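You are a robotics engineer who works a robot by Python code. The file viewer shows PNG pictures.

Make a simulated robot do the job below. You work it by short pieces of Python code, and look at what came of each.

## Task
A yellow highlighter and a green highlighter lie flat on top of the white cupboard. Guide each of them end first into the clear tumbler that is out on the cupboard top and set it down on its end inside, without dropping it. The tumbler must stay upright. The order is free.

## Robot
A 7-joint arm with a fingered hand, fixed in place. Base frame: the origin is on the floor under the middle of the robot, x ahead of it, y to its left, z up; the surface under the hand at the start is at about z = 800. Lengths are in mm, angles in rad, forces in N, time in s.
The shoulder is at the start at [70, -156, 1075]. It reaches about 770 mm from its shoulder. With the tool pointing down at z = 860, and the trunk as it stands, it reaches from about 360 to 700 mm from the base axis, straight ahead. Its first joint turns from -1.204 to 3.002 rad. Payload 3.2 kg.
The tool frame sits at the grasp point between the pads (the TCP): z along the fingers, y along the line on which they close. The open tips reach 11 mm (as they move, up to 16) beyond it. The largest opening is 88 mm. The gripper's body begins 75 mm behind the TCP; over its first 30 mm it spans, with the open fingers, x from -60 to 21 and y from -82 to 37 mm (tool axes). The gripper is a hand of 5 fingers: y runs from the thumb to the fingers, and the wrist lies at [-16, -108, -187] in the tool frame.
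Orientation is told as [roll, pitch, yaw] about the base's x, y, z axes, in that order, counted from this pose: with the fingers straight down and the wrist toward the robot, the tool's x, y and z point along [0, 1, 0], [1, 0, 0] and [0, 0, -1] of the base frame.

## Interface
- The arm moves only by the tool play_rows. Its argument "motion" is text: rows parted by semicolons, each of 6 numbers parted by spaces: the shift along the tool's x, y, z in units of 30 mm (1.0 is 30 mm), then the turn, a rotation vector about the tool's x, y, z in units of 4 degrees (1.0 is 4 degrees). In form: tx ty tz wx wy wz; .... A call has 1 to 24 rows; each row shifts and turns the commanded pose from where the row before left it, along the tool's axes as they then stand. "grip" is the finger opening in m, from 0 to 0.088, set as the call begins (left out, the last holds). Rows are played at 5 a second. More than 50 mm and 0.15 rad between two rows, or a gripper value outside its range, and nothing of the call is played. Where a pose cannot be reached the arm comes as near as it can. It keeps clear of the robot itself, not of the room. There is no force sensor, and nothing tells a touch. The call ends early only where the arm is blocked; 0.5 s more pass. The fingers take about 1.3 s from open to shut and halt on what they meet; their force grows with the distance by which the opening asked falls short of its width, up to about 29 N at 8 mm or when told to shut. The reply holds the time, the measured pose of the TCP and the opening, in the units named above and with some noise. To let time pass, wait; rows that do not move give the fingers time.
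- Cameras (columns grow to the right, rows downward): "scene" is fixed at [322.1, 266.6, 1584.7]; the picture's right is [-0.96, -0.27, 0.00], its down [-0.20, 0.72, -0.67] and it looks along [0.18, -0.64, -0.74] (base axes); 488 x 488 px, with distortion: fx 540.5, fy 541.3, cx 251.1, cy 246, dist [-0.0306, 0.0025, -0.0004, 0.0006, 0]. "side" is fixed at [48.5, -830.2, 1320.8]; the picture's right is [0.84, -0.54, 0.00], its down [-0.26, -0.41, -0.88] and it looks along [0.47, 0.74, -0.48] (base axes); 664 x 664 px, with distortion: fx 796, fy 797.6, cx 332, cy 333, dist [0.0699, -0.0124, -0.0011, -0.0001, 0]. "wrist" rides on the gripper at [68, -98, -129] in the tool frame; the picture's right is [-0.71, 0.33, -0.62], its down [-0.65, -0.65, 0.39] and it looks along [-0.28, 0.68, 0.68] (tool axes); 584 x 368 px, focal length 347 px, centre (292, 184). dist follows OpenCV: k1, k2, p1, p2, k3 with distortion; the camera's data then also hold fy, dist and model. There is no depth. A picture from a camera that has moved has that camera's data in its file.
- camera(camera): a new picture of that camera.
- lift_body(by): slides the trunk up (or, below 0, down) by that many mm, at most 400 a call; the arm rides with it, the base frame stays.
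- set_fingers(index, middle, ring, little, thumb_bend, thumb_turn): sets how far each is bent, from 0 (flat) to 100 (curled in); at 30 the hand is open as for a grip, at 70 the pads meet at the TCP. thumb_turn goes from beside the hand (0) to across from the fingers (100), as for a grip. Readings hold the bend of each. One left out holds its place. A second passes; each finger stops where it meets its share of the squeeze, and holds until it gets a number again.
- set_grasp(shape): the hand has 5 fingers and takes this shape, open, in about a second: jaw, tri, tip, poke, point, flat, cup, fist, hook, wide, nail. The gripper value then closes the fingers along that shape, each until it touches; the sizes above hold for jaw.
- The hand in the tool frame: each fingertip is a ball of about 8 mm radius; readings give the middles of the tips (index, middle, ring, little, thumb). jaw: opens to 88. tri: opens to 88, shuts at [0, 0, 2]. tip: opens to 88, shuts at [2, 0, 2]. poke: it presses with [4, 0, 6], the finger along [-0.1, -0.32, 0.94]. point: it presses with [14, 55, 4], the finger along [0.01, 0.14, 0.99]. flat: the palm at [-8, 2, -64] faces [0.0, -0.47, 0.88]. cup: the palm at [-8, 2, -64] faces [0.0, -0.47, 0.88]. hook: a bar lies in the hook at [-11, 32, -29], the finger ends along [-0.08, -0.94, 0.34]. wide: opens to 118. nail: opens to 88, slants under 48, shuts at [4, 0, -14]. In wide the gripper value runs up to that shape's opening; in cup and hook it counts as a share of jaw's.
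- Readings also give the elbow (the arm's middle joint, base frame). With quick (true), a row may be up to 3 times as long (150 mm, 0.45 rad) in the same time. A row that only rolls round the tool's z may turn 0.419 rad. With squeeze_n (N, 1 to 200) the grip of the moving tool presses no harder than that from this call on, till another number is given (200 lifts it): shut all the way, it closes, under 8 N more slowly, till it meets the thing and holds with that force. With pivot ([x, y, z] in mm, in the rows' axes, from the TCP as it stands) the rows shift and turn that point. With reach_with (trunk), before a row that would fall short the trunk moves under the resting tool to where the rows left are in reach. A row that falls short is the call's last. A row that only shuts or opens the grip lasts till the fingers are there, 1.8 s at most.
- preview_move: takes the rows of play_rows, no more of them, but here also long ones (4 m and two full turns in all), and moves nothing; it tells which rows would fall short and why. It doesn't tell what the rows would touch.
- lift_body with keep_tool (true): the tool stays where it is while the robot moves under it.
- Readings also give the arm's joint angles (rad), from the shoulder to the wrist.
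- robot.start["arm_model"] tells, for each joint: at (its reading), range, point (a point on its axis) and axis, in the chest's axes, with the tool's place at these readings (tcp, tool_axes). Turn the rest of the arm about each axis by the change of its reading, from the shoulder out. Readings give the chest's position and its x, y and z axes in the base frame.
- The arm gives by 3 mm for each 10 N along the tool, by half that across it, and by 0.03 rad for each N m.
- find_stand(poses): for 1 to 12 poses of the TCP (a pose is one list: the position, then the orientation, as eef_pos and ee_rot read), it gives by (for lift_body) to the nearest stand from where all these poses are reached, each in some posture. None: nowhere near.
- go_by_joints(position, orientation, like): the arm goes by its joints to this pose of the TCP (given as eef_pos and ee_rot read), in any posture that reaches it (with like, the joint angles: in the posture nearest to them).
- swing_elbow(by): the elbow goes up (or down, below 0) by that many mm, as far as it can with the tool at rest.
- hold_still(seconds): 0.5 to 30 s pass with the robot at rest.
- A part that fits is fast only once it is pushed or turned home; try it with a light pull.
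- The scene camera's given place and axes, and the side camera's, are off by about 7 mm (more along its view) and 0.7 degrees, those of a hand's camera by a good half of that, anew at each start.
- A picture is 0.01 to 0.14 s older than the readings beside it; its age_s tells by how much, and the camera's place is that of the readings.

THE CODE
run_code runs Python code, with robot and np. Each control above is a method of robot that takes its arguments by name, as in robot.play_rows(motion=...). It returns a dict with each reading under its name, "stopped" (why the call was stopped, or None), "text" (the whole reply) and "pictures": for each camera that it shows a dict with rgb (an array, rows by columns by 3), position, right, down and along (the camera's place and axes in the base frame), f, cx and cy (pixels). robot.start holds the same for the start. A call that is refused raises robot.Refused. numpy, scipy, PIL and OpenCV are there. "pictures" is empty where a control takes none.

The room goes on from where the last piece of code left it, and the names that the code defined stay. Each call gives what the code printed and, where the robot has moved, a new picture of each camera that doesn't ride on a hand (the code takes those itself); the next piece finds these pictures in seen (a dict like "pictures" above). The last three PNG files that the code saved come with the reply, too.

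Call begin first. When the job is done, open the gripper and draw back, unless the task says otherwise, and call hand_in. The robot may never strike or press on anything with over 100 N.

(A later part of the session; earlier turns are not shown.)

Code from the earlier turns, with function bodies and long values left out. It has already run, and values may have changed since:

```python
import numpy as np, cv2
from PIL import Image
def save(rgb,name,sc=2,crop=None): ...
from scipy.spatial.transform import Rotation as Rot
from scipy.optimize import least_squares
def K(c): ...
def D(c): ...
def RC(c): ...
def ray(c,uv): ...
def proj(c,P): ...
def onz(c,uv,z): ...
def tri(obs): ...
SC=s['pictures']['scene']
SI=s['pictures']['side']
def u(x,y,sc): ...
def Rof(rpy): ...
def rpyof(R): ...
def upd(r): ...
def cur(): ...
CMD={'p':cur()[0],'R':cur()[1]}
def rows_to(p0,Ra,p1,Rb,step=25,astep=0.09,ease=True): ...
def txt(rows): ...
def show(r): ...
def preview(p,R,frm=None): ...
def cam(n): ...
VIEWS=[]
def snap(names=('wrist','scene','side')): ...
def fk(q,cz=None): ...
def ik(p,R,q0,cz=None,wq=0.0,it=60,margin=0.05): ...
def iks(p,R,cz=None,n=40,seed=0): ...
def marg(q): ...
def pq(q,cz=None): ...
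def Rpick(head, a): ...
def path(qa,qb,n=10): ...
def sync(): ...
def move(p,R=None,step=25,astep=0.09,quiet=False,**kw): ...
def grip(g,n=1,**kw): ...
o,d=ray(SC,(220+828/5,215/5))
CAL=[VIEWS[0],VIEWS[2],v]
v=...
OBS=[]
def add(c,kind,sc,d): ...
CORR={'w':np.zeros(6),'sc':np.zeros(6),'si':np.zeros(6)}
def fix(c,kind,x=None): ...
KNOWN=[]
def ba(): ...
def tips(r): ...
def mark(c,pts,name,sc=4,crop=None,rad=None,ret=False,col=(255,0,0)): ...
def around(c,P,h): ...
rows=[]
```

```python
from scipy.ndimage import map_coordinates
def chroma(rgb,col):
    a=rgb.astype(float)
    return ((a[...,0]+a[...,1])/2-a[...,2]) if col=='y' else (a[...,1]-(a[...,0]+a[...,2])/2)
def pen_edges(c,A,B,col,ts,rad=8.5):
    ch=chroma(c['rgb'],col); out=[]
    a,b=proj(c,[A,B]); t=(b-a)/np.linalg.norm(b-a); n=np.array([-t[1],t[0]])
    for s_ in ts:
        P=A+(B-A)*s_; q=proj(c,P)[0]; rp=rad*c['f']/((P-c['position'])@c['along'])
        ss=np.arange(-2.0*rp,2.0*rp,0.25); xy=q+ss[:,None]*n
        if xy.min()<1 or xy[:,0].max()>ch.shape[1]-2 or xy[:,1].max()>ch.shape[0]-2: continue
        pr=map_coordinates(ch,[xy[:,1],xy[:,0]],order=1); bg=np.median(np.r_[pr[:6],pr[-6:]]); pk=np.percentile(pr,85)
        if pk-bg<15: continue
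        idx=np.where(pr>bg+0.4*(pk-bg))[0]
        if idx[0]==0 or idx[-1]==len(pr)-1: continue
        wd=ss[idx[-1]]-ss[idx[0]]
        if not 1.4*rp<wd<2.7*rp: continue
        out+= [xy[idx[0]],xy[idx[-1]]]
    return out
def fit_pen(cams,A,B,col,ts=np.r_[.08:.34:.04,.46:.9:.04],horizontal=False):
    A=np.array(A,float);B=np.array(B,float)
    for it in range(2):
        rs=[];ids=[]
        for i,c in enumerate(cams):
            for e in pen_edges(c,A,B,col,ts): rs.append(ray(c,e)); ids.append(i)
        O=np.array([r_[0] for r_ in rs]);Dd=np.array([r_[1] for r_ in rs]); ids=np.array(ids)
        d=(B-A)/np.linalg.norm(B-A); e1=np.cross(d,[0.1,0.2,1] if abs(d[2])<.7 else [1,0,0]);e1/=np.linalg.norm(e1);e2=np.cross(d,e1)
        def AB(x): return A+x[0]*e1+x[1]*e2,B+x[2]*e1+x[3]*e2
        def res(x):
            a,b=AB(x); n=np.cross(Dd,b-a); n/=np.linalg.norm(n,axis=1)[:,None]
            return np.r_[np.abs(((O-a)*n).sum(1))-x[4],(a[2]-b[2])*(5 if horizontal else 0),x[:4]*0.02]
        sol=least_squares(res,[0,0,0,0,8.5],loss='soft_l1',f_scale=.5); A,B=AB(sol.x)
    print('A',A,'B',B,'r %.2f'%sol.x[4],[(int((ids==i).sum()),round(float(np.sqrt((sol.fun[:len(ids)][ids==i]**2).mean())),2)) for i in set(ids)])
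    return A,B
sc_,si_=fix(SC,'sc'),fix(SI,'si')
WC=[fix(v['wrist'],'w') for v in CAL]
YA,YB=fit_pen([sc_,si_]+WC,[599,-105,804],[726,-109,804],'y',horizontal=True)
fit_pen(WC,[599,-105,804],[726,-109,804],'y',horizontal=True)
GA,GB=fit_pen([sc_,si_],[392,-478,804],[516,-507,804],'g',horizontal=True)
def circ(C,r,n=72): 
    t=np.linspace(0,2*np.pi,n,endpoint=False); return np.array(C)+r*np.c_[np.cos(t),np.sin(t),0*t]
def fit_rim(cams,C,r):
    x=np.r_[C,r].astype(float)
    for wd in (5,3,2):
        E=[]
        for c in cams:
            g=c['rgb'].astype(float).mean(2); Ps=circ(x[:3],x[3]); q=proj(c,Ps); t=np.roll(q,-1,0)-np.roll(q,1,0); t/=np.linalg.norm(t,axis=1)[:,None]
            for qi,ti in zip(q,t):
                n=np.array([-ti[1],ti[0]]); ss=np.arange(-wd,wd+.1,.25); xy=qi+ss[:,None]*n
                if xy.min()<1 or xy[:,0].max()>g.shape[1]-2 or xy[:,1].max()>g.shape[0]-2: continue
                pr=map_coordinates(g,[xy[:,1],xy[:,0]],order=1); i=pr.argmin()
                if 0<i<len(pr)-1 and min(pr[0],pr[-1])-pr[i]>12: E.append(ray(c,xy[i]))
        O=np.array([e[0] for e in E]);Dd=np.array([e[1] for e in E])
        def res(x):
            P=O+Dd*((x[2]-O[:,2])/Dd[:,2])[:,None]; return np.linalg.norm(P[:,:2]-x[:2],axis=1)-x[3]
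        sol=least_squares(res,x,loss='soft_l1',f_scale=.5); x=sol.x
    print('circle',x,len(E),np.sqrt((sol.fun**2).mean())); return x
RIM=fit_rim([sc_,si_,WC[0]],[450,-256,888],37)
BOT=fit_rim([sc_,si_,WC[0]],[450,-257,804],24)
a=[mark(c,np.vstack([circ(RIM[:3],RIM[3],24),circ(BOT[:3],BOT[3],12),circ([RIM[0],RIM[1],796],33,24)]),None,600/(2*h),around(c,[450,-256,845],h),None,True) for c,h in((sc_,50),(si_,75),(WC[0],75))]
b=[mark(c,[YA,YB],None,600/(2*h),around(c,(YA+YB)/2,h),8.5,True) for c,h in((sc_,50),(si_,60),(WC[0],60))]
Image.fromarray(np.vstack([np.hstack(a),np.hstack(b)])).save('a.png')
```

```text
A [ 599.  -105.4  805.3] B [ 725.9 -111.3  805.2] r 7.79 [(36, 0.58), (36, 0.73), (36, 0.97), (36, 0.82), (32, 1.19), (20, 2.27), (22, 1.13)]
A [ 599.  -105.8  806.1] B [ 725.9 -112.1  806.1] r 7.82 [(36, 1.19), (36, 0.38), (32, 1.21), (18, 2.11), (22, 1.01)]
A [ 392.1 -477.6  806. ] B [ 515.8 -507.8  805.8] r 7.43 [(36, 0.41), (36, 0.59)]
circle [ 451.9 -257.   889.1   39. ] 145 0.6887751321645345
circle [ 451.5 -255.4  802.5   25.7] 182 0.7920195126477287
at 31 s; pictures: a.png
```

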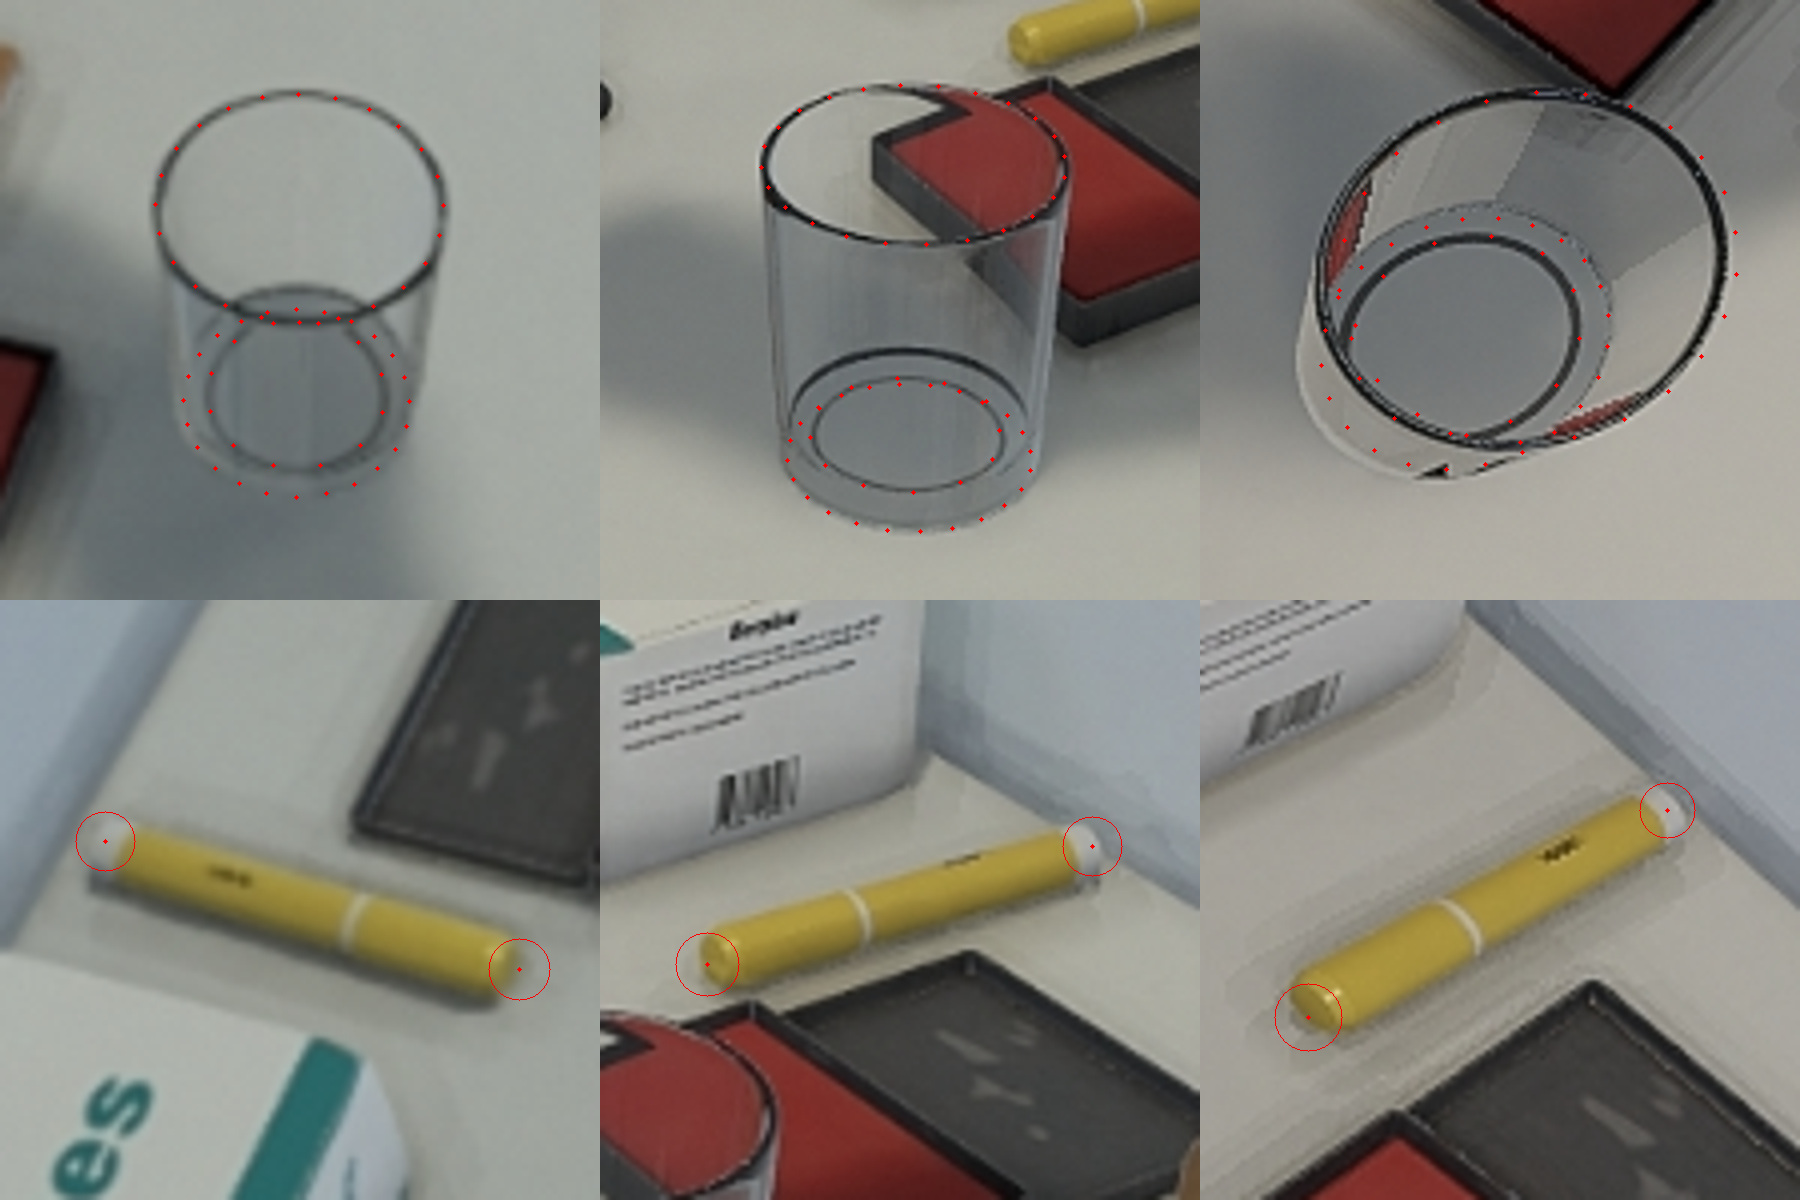

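```python
def Rplace(head,pitch):
    h=np.radians(head);t=np.radians(pitch)
    z=np.array([np.cos(h)*np.cos(t),np.sin(h)*np.cos(t),-np.sin(t)]); y=np.array([np.sin(h),-np.cos(h),0]); x=np.cross(y,z)
    return np.array([x,y,z]).T
print(np.round(Rplace(90,0),2).tolist())
for cz in (1100,1176):
  for hd in (30,50,70,90):
    C=RIM[:3]*[1,1,0]+[0,0,914]-30*np.array([np.cos(np.radians(hd)),np.sin(np.radians(hd)),0])
    L=[q for q in iks(C,Rplace(hd,0),cz=cz,n=30) if q[0]>-0.5 and q[2]>-1]; L.sort(key=lambda q:-marg(q)); print(cz,hd)
    for q in L[:3]: pq(q,cz)
r=upd(robot.lift_body(by=-60,keep_tool=True)); show(r); sync()
RY=Rpick(-2.7,15)
r=move([600,-108,940],RY)
r=grip(0.028); print(r['fingertips'])
r=move([619,-104,860],RY,step=15)
r=upd(robot.hold_still(seconds=0.5)); show(r)
v=snap(); save(v['wrist']['rgb'],'w.png',2.5)
print(tips(r))
```

```text
[[0.0, 1.0, 0.0], [0.0, -0.0, 1.0], [1.0, 0.0, -0.0]]
1100 30
q  1.55  1.92  0.72  2.33  1.92 -0.91 -2.36  m 0.18 elb [   1.8 -395.1 1081.2] wr [ 210.4 -272.   897.8]
q  1.86  2.12  0.49  2.33 -1.30  0.72  0.70  m 0.18 elb [ -35.7 -374.7 1043.5] wr [ 210.4 -272.2  897.8]
q  1.89  2.15  0.47  2.33 -1.31  0.69  0.68  m 0.18 elb [ -41.1 -370.2 1037.2] wr [ 210.3 -272.2  897.8]
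1100 50
q  1.59  1.98  0.83  2.10  1.20 -0.61 -1.62  m 0.41 elb [  -9.8 -391.4 1080.3] wr [ 230.1 -353.8  897.7]
q  1.66  2.01  0.77  2.10  1.15 -0.58 -1.59  m 0.41 elb [ -15.8 -388.5 1072.7] wr [ 230.1 -353.8  897.7]
q  1.52  1.96  0.87  2.10 -1.91  0.64  1.51  m 0.41 elb [  -4.8 -393.5 1086.3] wr [ 230.1 -353.9  897.8]
1100 70
q  1.69  1.81  0.81  1.77  0.57 -0.80 -0.93  m 0.75 elb [  32.1 -401.2 1076.7] wr [ 276.6 -423.8  897.7]
q  1.49  1.78  0.97  1.77  0.66 -0.83 -0.98  m 0.75 elb [  40.1 -403.1 1087.3] wr [ 276.5 -423.8  897.7]
q  1.76  1.83  0.76  1.77  0.54 -0.79 -0.91  m 0.73 elb [  29.1 -400.3 1072.4] wr [ 276.6 -423.8  897.7]
1100 90
q  0.77  1.49  1.74  1.35  0.38 -1.20 -0.67  m 0.81 elb [ 105.6 -400.9 1071. ] wr [ 344.2 -473.8  897.7]
q  0.87  1.50  1.64  1.35  0.39 -1.20 -0.68  m 0.81 elb [ 106.5 -400.9 1072.3] wr [ 344.2 -473.8  897.7]
q  1.94  1.41  0.42  1.35  0.59 -1.26 -0.79  m 0.75 elb [ 126.  -398.7 1095.3] wr [ 344.2 -473.8  897.7]
1176 30
q  1.35  1.51  0.66  2.07  1.96 -1.28 -2.18  m 0.45 elb [  97.5 -402.  1148. ] wr [ 210.4 -272.   897.7]
q  1.79  1.39  0.18  2.07 -1.10  1.38  1.01  m 0.45 elb [ 125.2 -398.5 1160.6] wr [ 210.4 -272.2  897.8]
q  0.98  1.52  1.05  2.07 -1.20  1.26  0.95  m 0.45 elb [  91.6 -402.3 1145.3] wr [ 210.4 -272.2  897.8]
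1176 50
q  1.48  1.61  0.63  1.85  1.43 -0.99 -1.73  m 0.66 elb [  74.3 -404.1 1153.6] wr [ 230.1 -353.8  897.7]
q  1.98  1.72  0.20  1.85  1.33 -0.89 -1.71  m 0.66 elb [  51.4 -401.7 1138.7] wr [ 230.1 -353.8  897.7]
q  1.60  1.62  0.52  1.85 -1.72  0.98  1.41  m 0.66 elb [  72.3 -404.1 1152.5] wr [ 230.1 -353.9  897.8]
1176 70
q  1.07  1.50  1.11  1.52  0.94 -1.06 -1.22  m 0.95 elb [ 101.7 -401.2 1145.1] wr [ 276.5 -423.8  897.7]
q  1.57  1.45  0.55  1.52  1.02 -1.10 -1.26  m 0.91 elb [ 113.7 -400.2 1153.1] wr [ 276.5 -423.8  897.7]
q  1.59  1.45  0.54  1.52  1.03 -1.10 -1.26  m 0.90 elb [ 114.2 -400.1 1153.4] wr [ 276.5 -423.8  897.7]
1176 90
q  0.70  1.27  1.68  1.06  0.42 -1.31 -0.79  m 0.70 elb [ 137.4 -383.8 1101.3] wr [ 344.2 -473.8  897.7]
q  0.74  1.27  1.63  1.06  0.44 -1.32 -0.79  m 0.69 elb [ 138.9 -383.9 1102.8] wr [ 344.2 -473.8  897.7]
q  1.02  1.25  1.22  1.06  0.59 -1.35 -0.86  m 0.66 elb [ 152.2 -383.  1115. ] wr [ 344.2 -473.8  897.7]
t 32.4 pos [518.0, -220.8, 980.3] rot [0.086, -0.003, 0.785] gap 36.2 stopped None 
  q [2.176, 1.222, 0.984, 1.583, -0.967, -1.033, -0.574] elbow [164.9, -380.5, 1163.0] chest z 1114.0
t 35.5 pos [600.8, -107.8, 939.5] rot [-0.26, 0.002, 1.52] gap 36.2 stopped None 
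  q [1.82, 0.707, 1.175, 1.138, -0.726, -1.014, -1.435] elbow [273.2, -297.5, 1156.1] chest z 1114.0
  err [ 0.8  0.2 -0.5] [-0.1  0.1 -0.2]
[[8.4, 18.1, 3.2], [-10.6, 21.2, 2.8], [-27.9, -4.0, -46.8], [-41.9, -7.3, -52.6], [0.0, -22.1, 2.2]]
t 38.3 pos [620.3, -103.2, 857.0] rot [-0.259, 0.003, 1.521] gap 24.9 stopped None 
  q [1.646, 0.583, 1.169, 0.934, -0.654, -0.955, -1.588] elbow [290.1, -267.1, 1111.3] chest z 1106.4
  err [ 1.3  0.8 -3. ] [-0.2  0.2 -0.2]
t 38.8 pos [620.4, -103.7, 857.1] rot [-0.259, 0.004, 1.52] gap 24.9 stopped None 
  q [1.646, 0.585, 1.169, 0.934, -0.656, -0.955, -1.588] elbow [290.1, -267.1, 1111.3] chest z 1106.3
[[ 614.   -85.3  851.8]
 [ 632.4  -83.1  857. ]
 [ 635.2 -108.2  909.5]
 [ 647.  -112.1  918.7]
 [ 619.5 -127.4  854.7]]
at 39 s; pictures: scene, side, w.png
```

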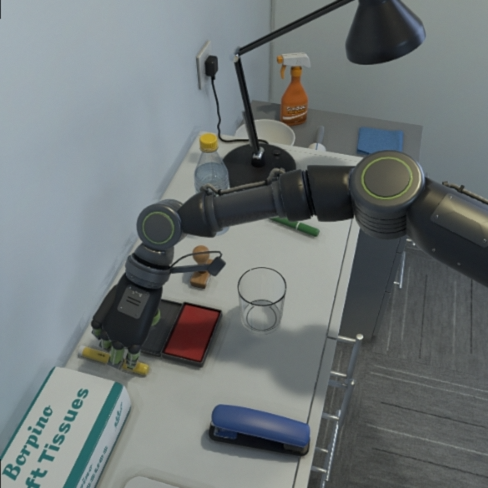

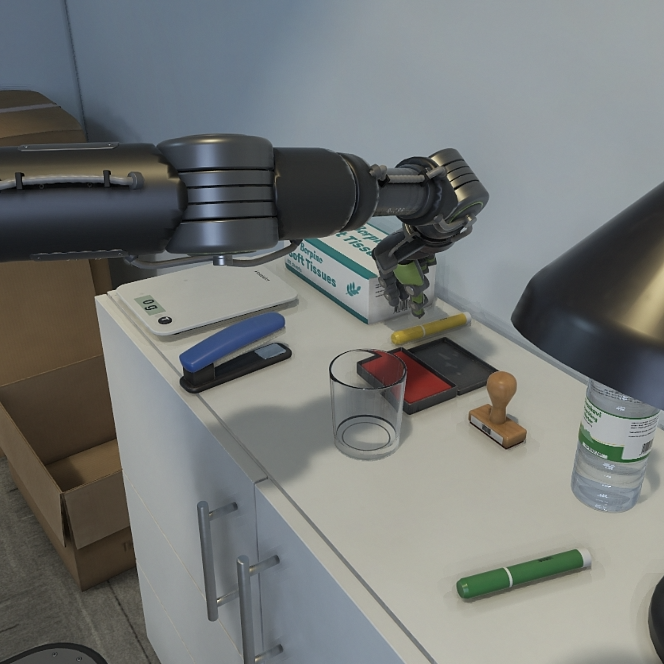

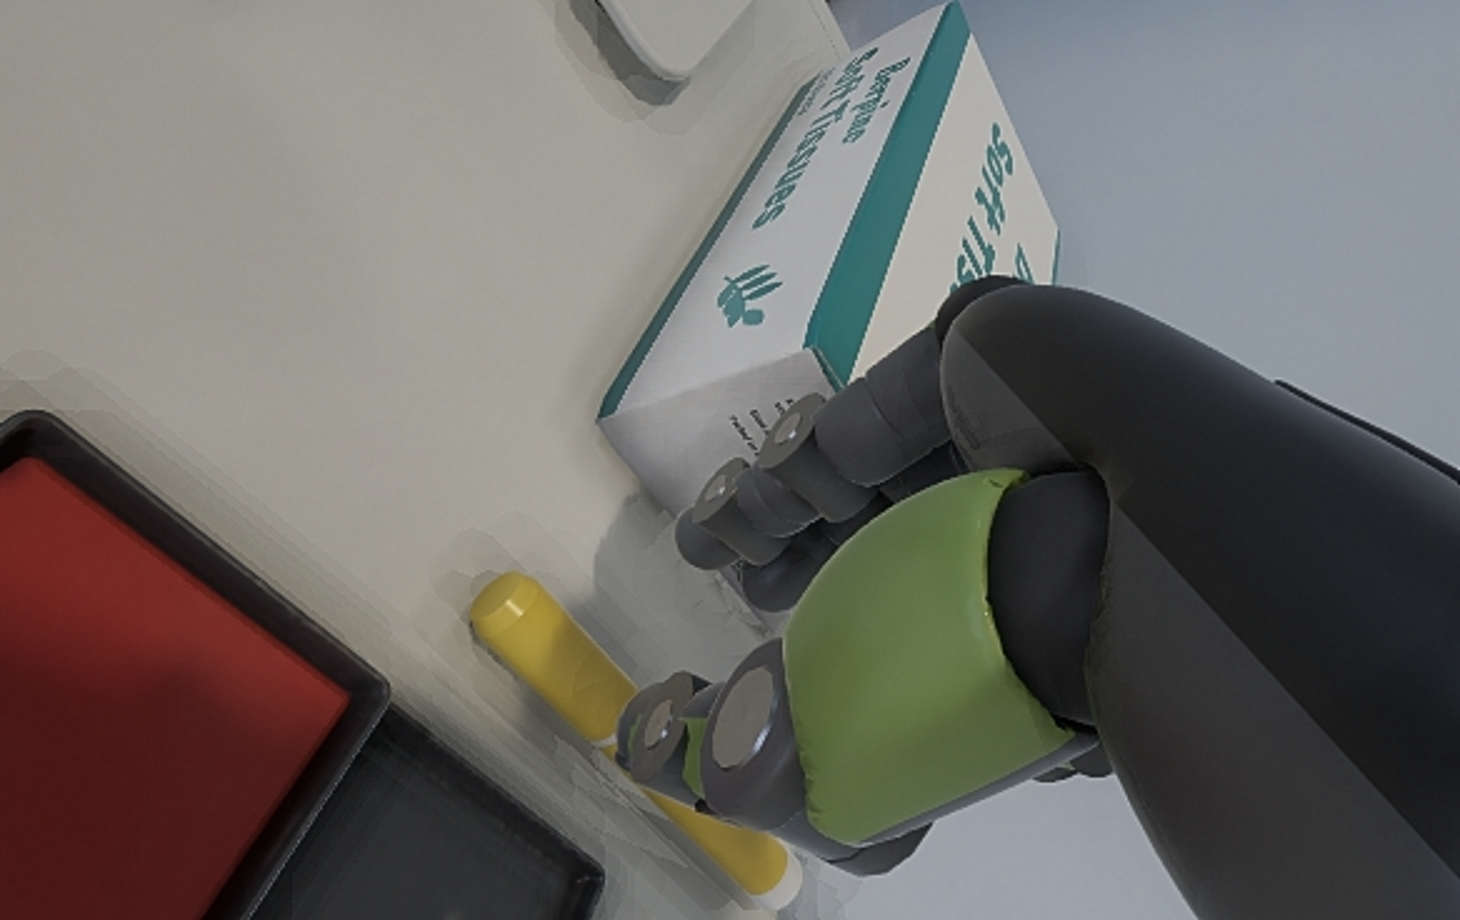

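```python
wc=fix(v['wrist'],'w')
print(onz(wc,u(498,602,2.5),805.5), onz(wc,u(600,420,2.5),799), onz(wc,u(603,878,2.5),803.5), onz(wc,u(388,688,2.5),812))
for e in np.array(pen_edges(wc,YA,YB,'y',[.08,.12,.16,.2,.24])).reshape(-1,2,2): print(onz(wc,e.mean(0),805.5),end=' ')
print()
def goto(p,R=None,tol=0.7,**kw):
    p=np.array(p,float); R=CMD['R'] if R is None else R
    # CMD is rebased on the measured pose, so that offsets do not pile up
    sync(); r=move(p,R,quiet=True,**kw)
    pc,Rc=cur(); show(r); print('  err',pc-p,np.degrees(Rot.from_matrix(Rc@R.T).as_rotvec()))
    return r
RY=Rpick(-2.7,8)
r=goto([620,-103.5,832],RY,step=8,astep=0.04)
r=upd(robot.hold_still(seconds=0.5)); show(r); print(tips(r))
v=snap(); wc=fix(v['wrist'],'w')
for e in np.array(pen_edges(wc,YA,YB,'y',[.08,.12,.16,.2,.24])).reshape(-1,2,2): print(onz(wc,e.mean(0),805.5),end=' ')
mark(wc,list(tips(r)[[0,1,4]])+[YA,YB],'w.png',4,(100,120,420,368),8)
def both(v,P,name,pts=(),rad=None,h=(60,80)):
    a=[mark(c,pts,None,700/(2*hh),around(c,P,hh),rad,True) for c,hh in((fix(v['scene'],'sc'),h[0]),(fix(v['side'],'si'),h[1]))]
    Image.fromarray(np.hstack(a)).save(name)
both(v,[630,-105,820],'a.png',h=(50,60))
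```

```text
[ 602.5 -106.6  805.5] [604.2 -41.7 799. ] [ 664.3 -139.4  803.5] [ 588.5 -138.1  812. ]
[ 609.  -106.1  805.5] [ 614.1 -106.4  805.5] [ 619.  -107.   805.5] [ 624.1 -107.2  805.5] [ 629.1 -107.5  805.5] 
t 40.1 pos [620.6, -103.7, 832.9] rot [-0.138, -0.004, 1.526] gap 24.9 stopped None 
  q [1.52, 0.401, 1.187, 0.585, -0.572, -1.136, -1.662] elbow [308.3, -229.9, 1090.2] chest z 1112.0
  err [ 0.6 -0.2  0.9] [0.2 0.1 0.1]
t 40.6 pos [620.9, -104.0, 833.0] rot [-0.14, -0.002, 1.526] gap 24.9 stopped None 
  q [1.52, 0.401, 1.185, 0.585, -0.574, -1.134, -1.662] elbow [308.3, -229.9, 1090.2] chest z 1112.0
[[ 613.8  -85.6  828.7]
 [ 632.7  -83.3  831.7]
 [ 641.8 -109.   883.2]
 [ 654.7 -112.9  890.9]
 [ 619.9 -127.7  830.4]]
[ 609.4 -104.9  805.5] [ 614.5 -105.1  805.5] [ 619.5 -105.5  805.5] [ 624.5 -106.   805.5]
at 41 s; pictures: scene, side, w.png, a.png
```

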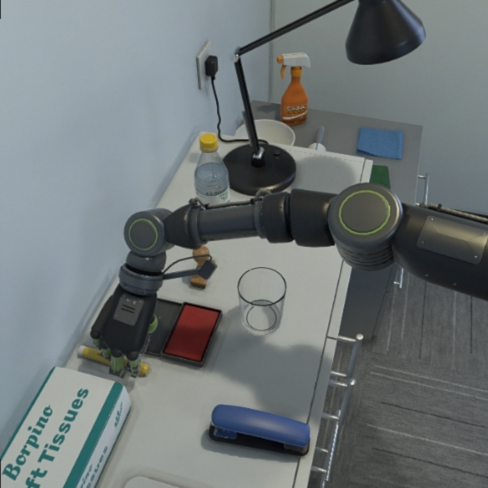

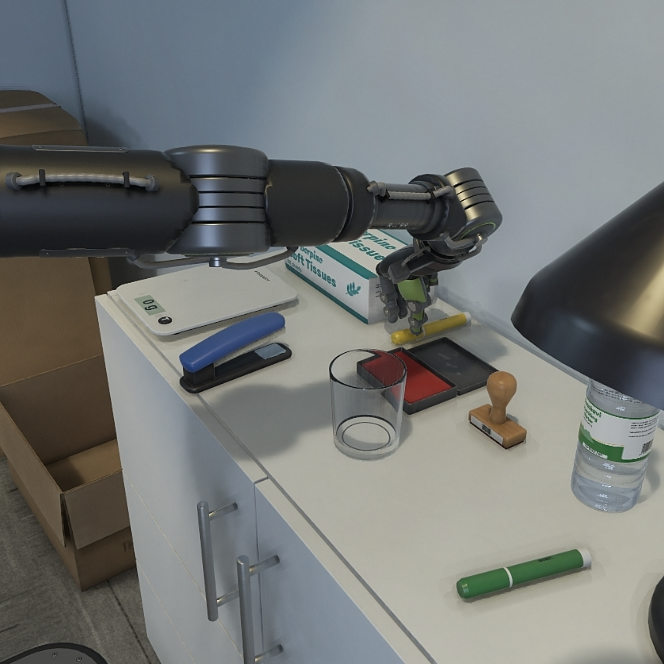

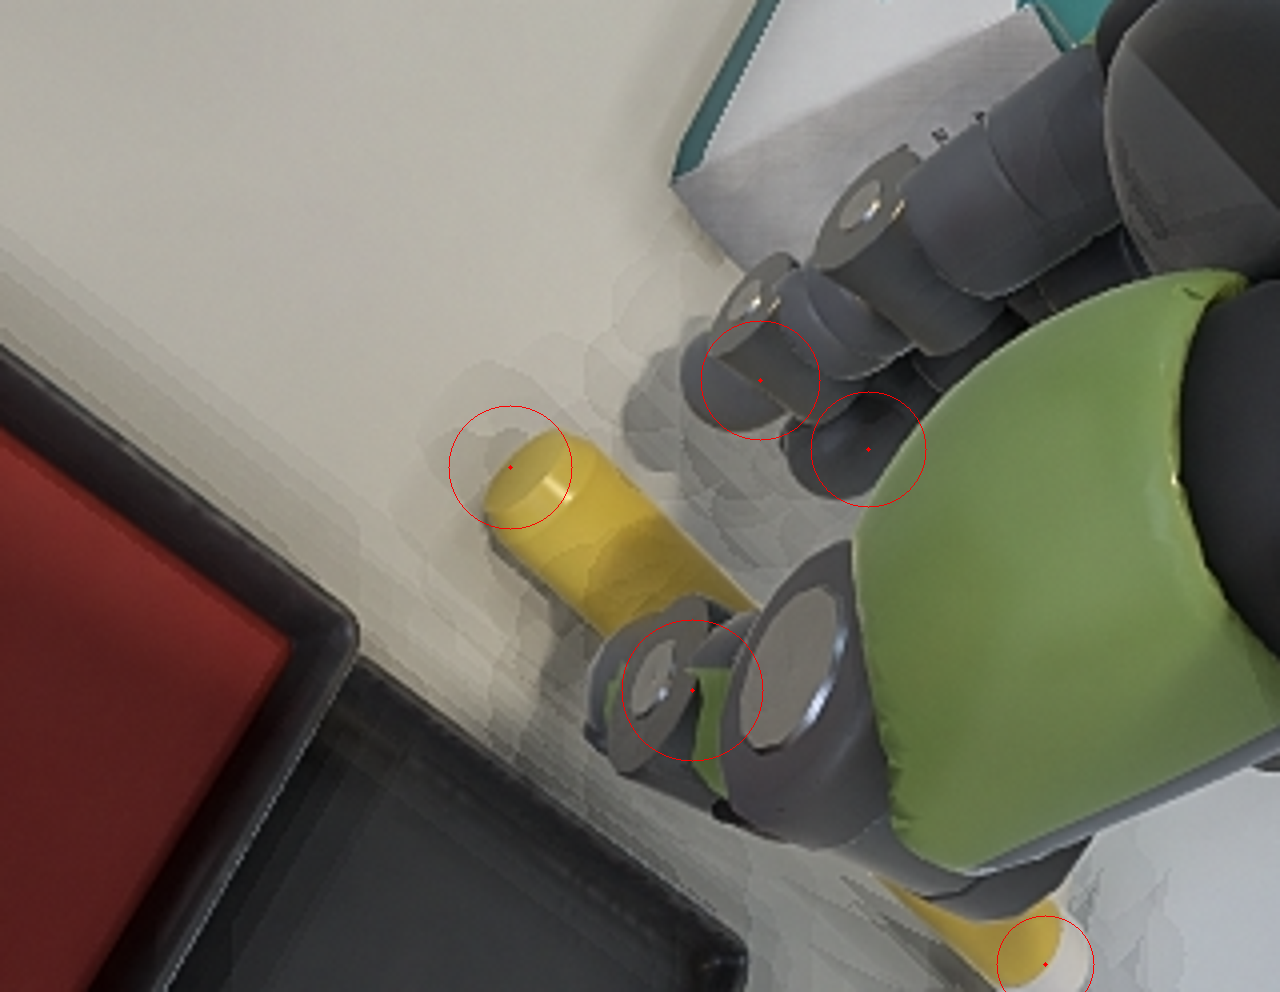

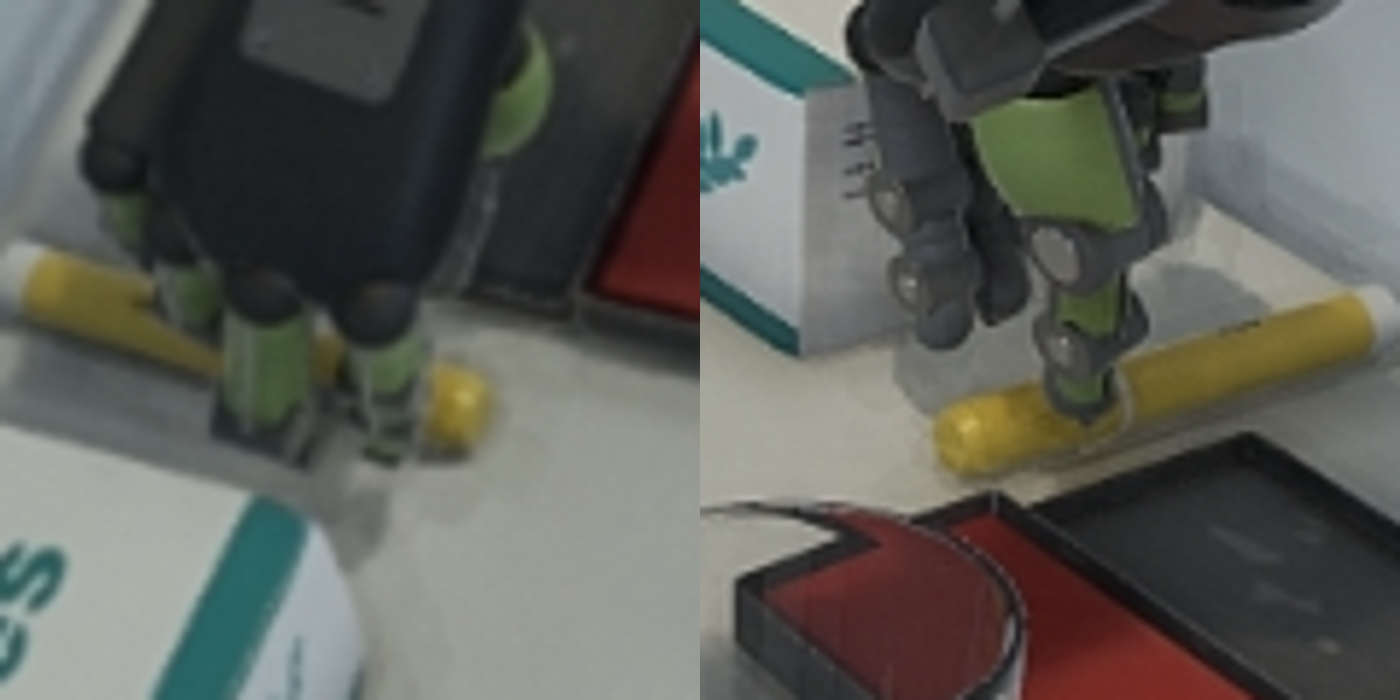

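```python
r=upd(robot.lift_body(by=-45,keep_tool=True)); show(r); sync()
r=goto([620,-103,820],RY,step=5)
for z in (816,814,812.5,811):
    r=move([620,-103,z],RY,step=3,quiet=True); print(z,r['eef_pos'],r['ee_rot'],r['chest position'][2],[r['fingertips'][i] for i in (0,1,4)])
print(tips(r))
v=snap(); wc=fix(v['wrist'],'w')
mark(wc,[],'w.png',4,(100,120,420,368),8)
both(v,[630,-105,820],'a.png',h=(50,60))
```

```text
t 42.2 pos [619.7, -104.7, 831.7] rot [-0.14, -0.002, 1.526] gap 24.9 stopped None 
  q [1.604, 0.452, 1.22, 0.674, -0.632, -1.171, -1.58] elbow [303.9, -240.5, 1067.5] chest z 1071.0
t 43.3 pos [618.7, -103.1, 821.6] rot [-0.139, -0.001, 1.524] gap 24.9 stopped None 
  q [1.581, 0.445, 1.216, 0.663, -0.627, -1.154, -1.593] elbow [306.0, -238.7, 1063.9] chest z 1071.0
  err [-1.3 -0.1  1.6] [0.1 0.  0. ]
816 [620.4, -101.6, 816.9] [-0.138, -0.002, 1.526] 1071.0 [[8.4, 18.1, 3.2], [-10.6, 21.2, 2.8], [0.3, -23.7, 2.5]]
814 [620.2, -102.3, 814.4] [-0.138, -0.002, 1.526] 1071.0 [[8.4, 18.1, 3.2], [-10.6, 21.2, 2.8], [0.3, -23.7, 2.5]]
812.5 [618.6, -102.1, 813.5] [-0.138, -0.002, 1.526] 1071.0 [[8.4, 18.1, 3.2], [-10.6, 21.2, 2.8], [0.3, -23.7, 2.5]]
811 [620.6, -103.5, 814.0] [-0.14, -0.002, 1.526] 1071.0 [[8.4, 18.1, 3.2], [-10.6, 21.2, 2.8], [-1.5, -22.4, 2.3]]
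[[ 613.5  -85.1  809.7]
 [ 632.4  -82.8  812.7]
 [ 641.5 -108.5  864.2]
 [ 654.4 -112.4  871.9]
 [ 621.4 -126.   811.9]]
at 46 s; pictures: scene, side, w.png, a.png
```

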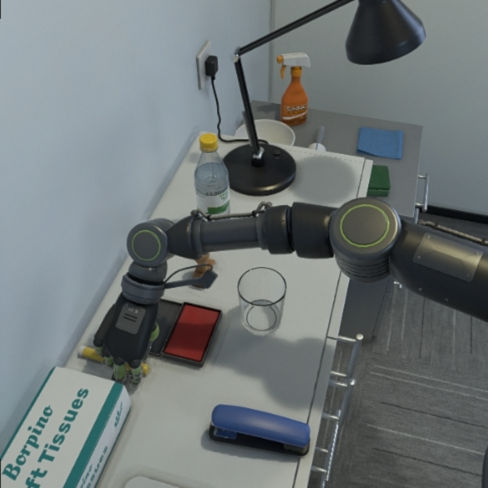

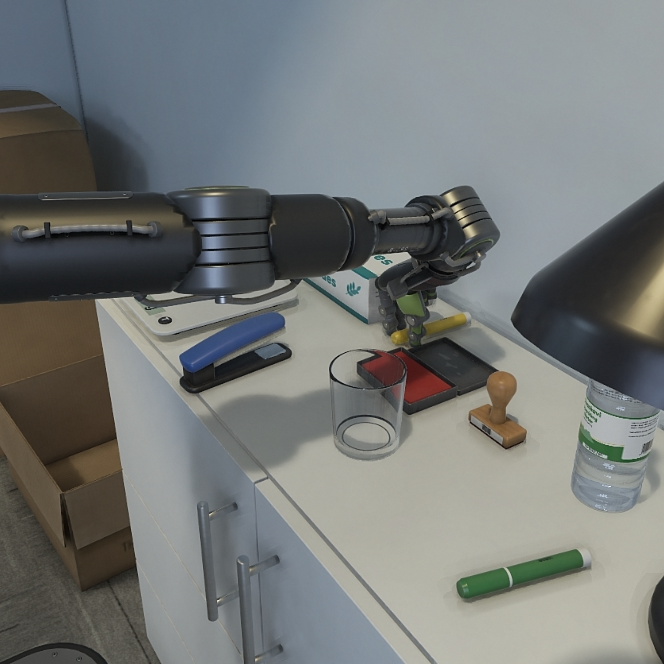

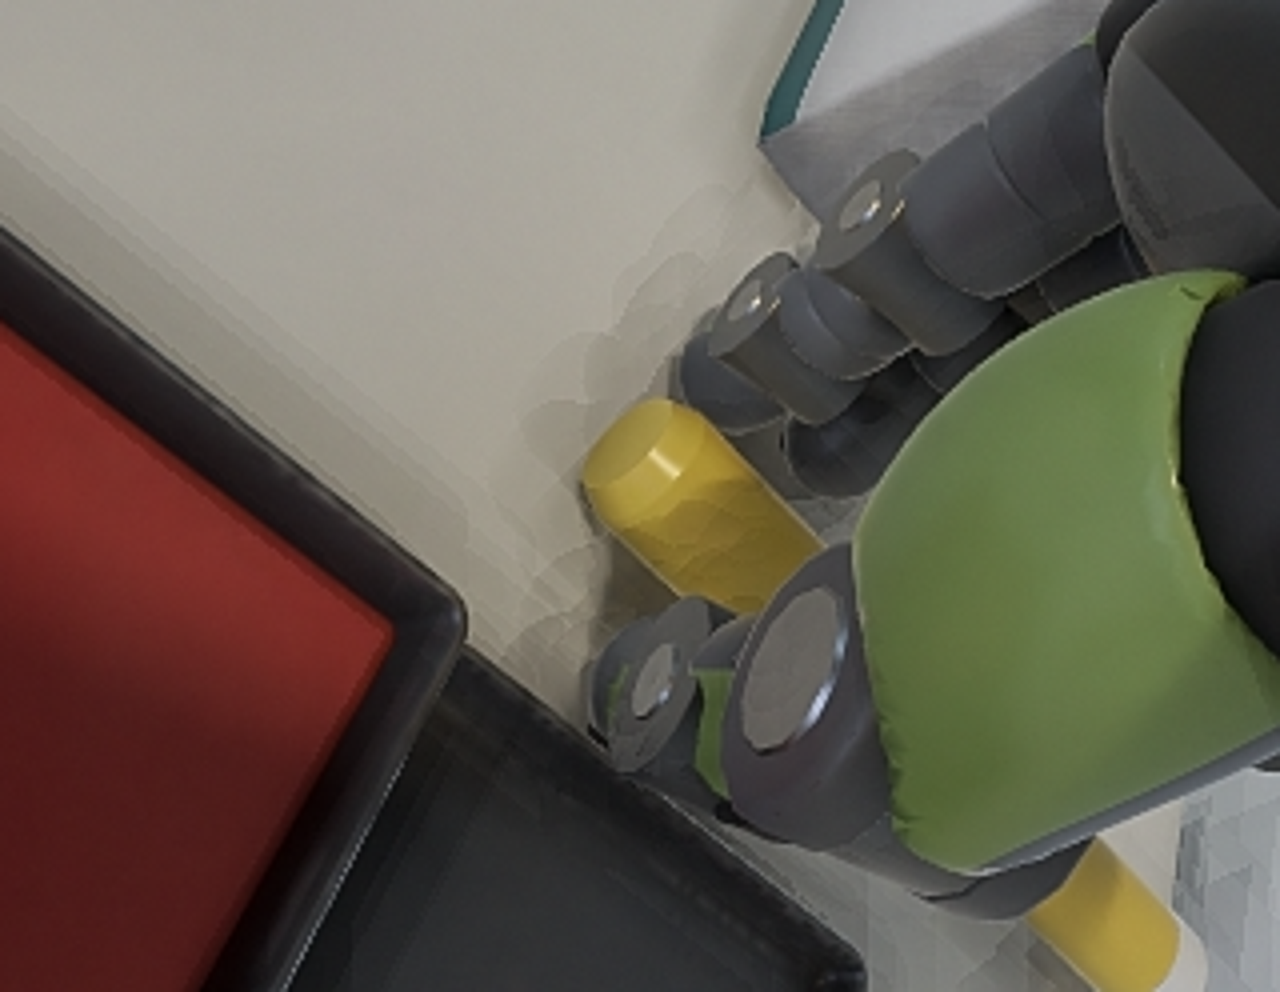

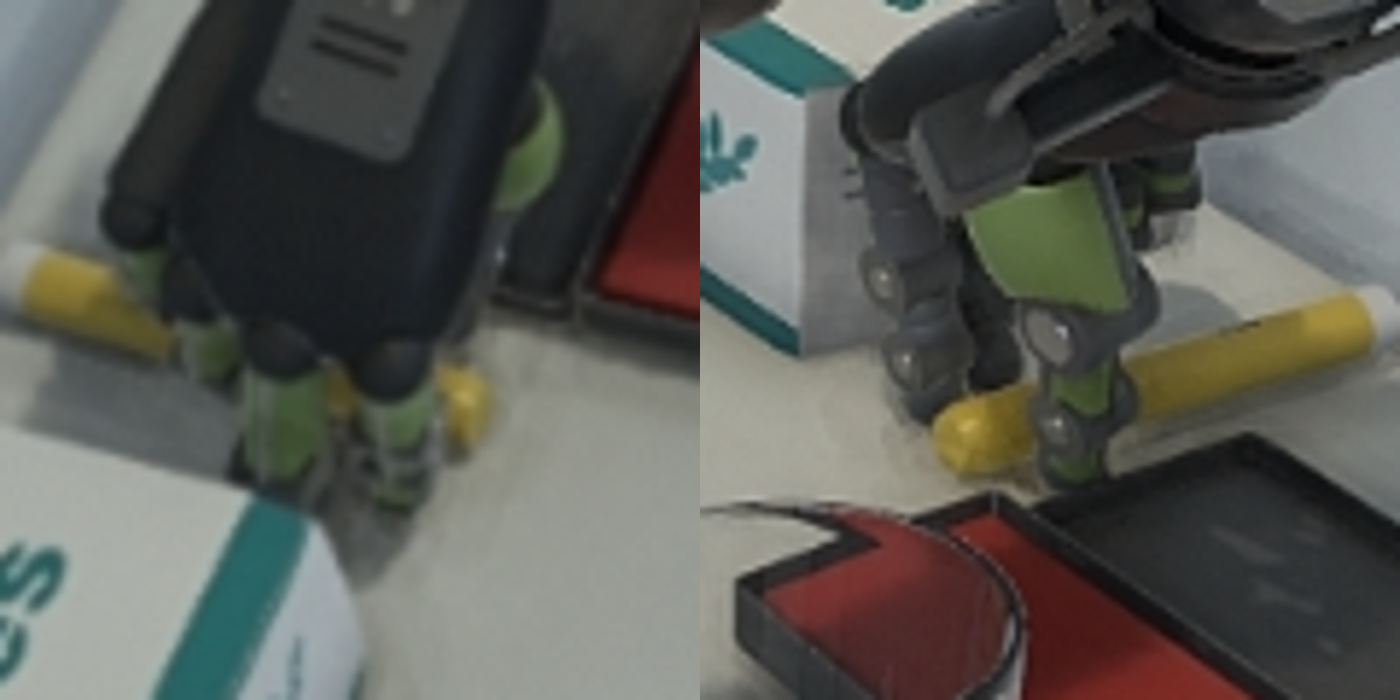

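```python
r=move([620,-104,812.3],RY,step=3,quiet=True); print(r['eef_pos'])
r=grip(0.0,n=1,squeeze_n=10); print(r['text'])
r=grip(0.0,n=3); print(r['finger_gap'],r['fingertips'],r['eef_pos'])
v=snap(); wc=fix(v['wrist'],'w')
mark(wc,[],'w.png',4,(100,120,420,368),8)
both(v,[630,-105,820],'a.png',h=(50,60))
```

```text
[620.4, -103.7, 814.1]
clock: 47.2
eef_pos: [617.9, -103.8, 812.8]
ee_rot: [-0.138, -0.002, 1.526]
finger_gap: 14.4
shape: tri
bend: [64.0, 64.0, 97.0, 98.0, 64.0, 100.0]
fingertips: [[8.6, 14.9, 1.0], [-9.0, 14.5, 2.6], [-27.6, -3.8, -48.4], [-41.6, -7.0, -54.0], [-0.8, -13.5, 1.8]]
joint angles: [1.562, 0.435, 1.216, 0.642, -0.62, -1.15, -1.613]
elbow: [306.2, -236.0, 1058.8]
joints allow a turn about the tool's z of: [1.571, 0.0]
trunk travel left (down, up): [-694.0, 146.0]
chest position: [2.4, -1.3, 1071.0]
chest axes: [[1.0, 0.0, -0.0013], [0.0, 1.0, 0.0012], [0.0013, -0.0012, 1.0]]
11.3 [[9.2, 14.4, 2.2], [-8.0, 14.6, 4.8], [-28.1, -4.1, -54.6], [-41.3, -6.9, -59.1], [-0.8, -13.5, 1.8]] [618.0, -103.9, 813.1]
at 48 s; pictures: scene, side, w.png, a.png
```

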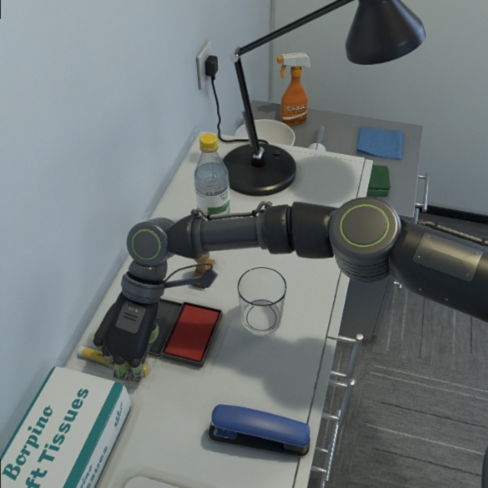

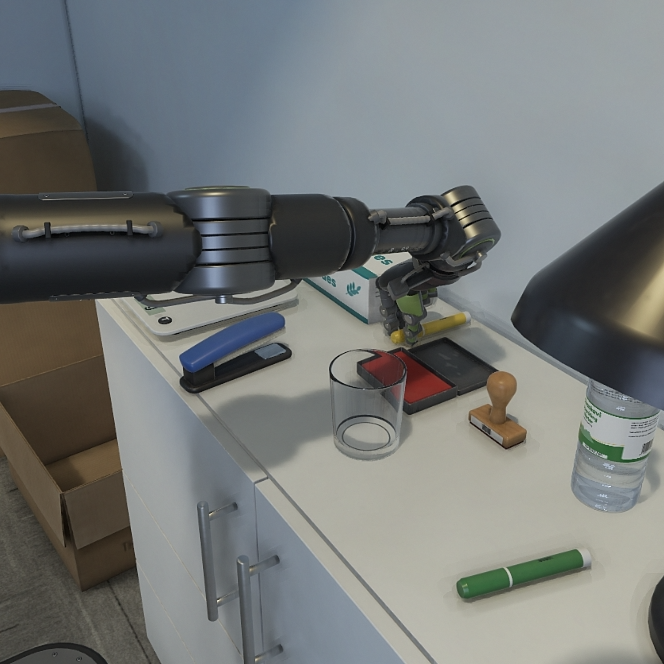

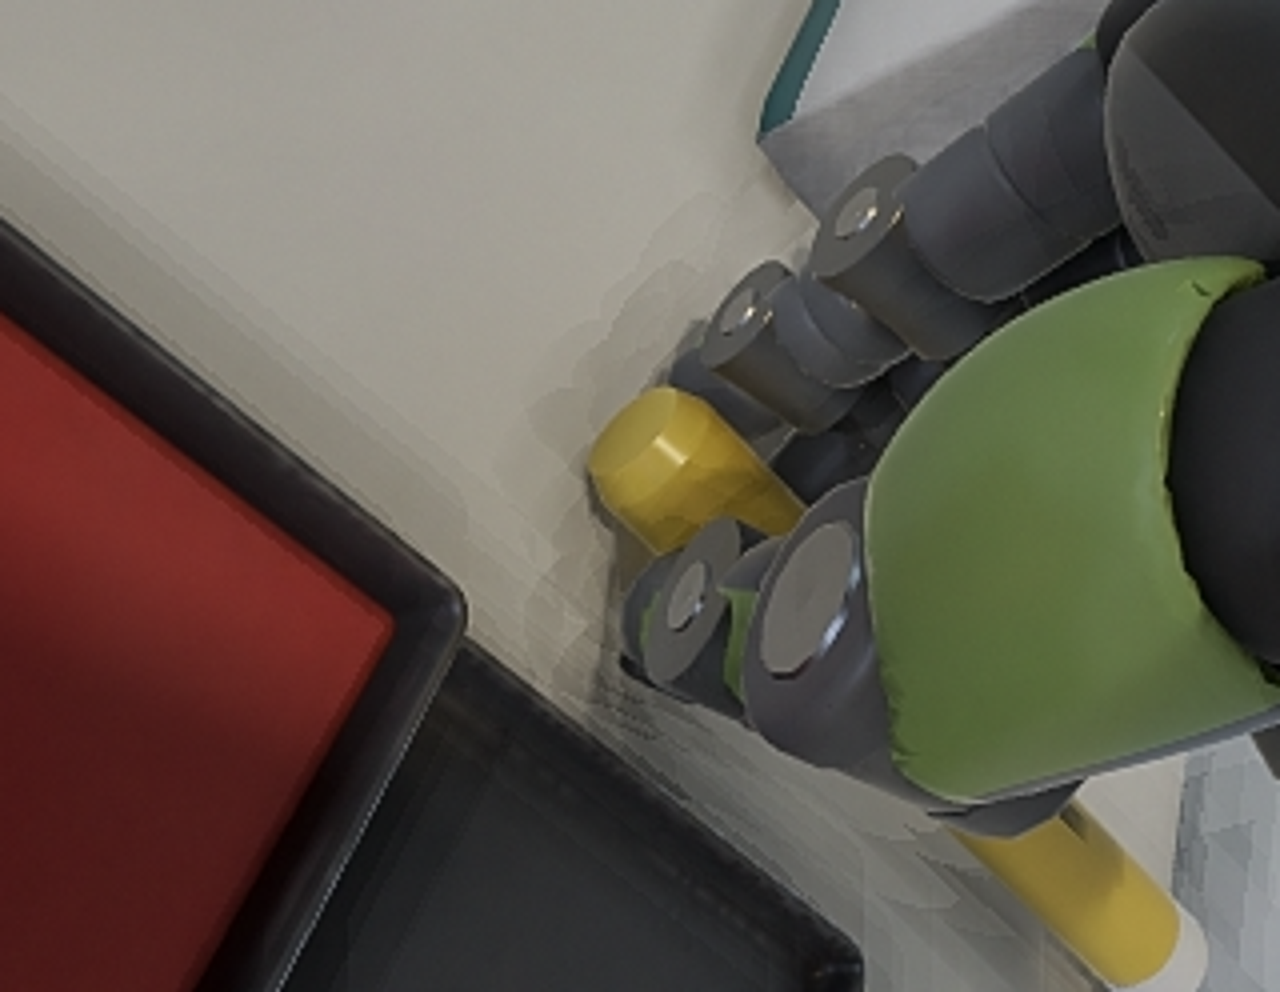

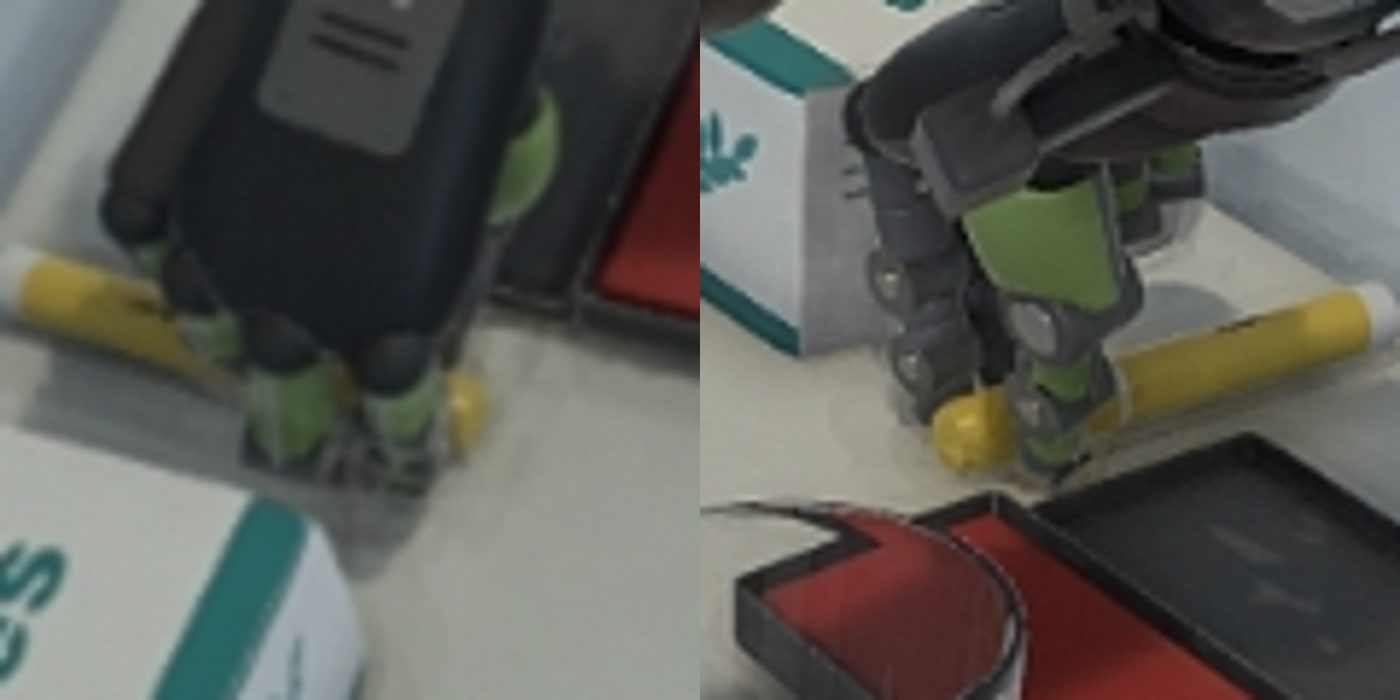

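```python
r=move([619,-104,825],RY,step=3); print(r['fingertips'])
r=upd(robot.hold_still(seconds=1)); print(r['finger_gap'],r['fingertips'])
v=snap(); wc=fix(v['wrist'],'w')
mark(wc,[],'w.png',4,(100,120,420,368),8)
both(v,[650,-105,820],'a.png',h=(50,60))
```

```text
t 49.6 pos [618.5, -102.9, 825.8] rot [-0.138, -0.002, 1.526] gap 11.3 stopped None 
  q [1.593, 0.449, 1.21, 0.672, -0.621, -1.157, -1.588] elbow [306.4, -241.8, 1064.6] chest z 1071.0
  err [-0.5  1.1  0.8] [0.1 0.1 0.1]
[[9.2, 14.4, 2.2], [-8.0, 14.6, 4.8], [-28.4, -3.7, -54.9], [-42.2, -6.6, -59.1], [-0.8, -13.5, 1.8]]
11.3 [[9.2, 14.4, 2.2], [-8.0, 14.6, 4.8], [-28.4, -3.7, -54.9], [-42.2, -6.6, -59.1], [-0.8, -13.5, 1.8]]
at 51 s; pictures: scene, side, w.png, a.png
```

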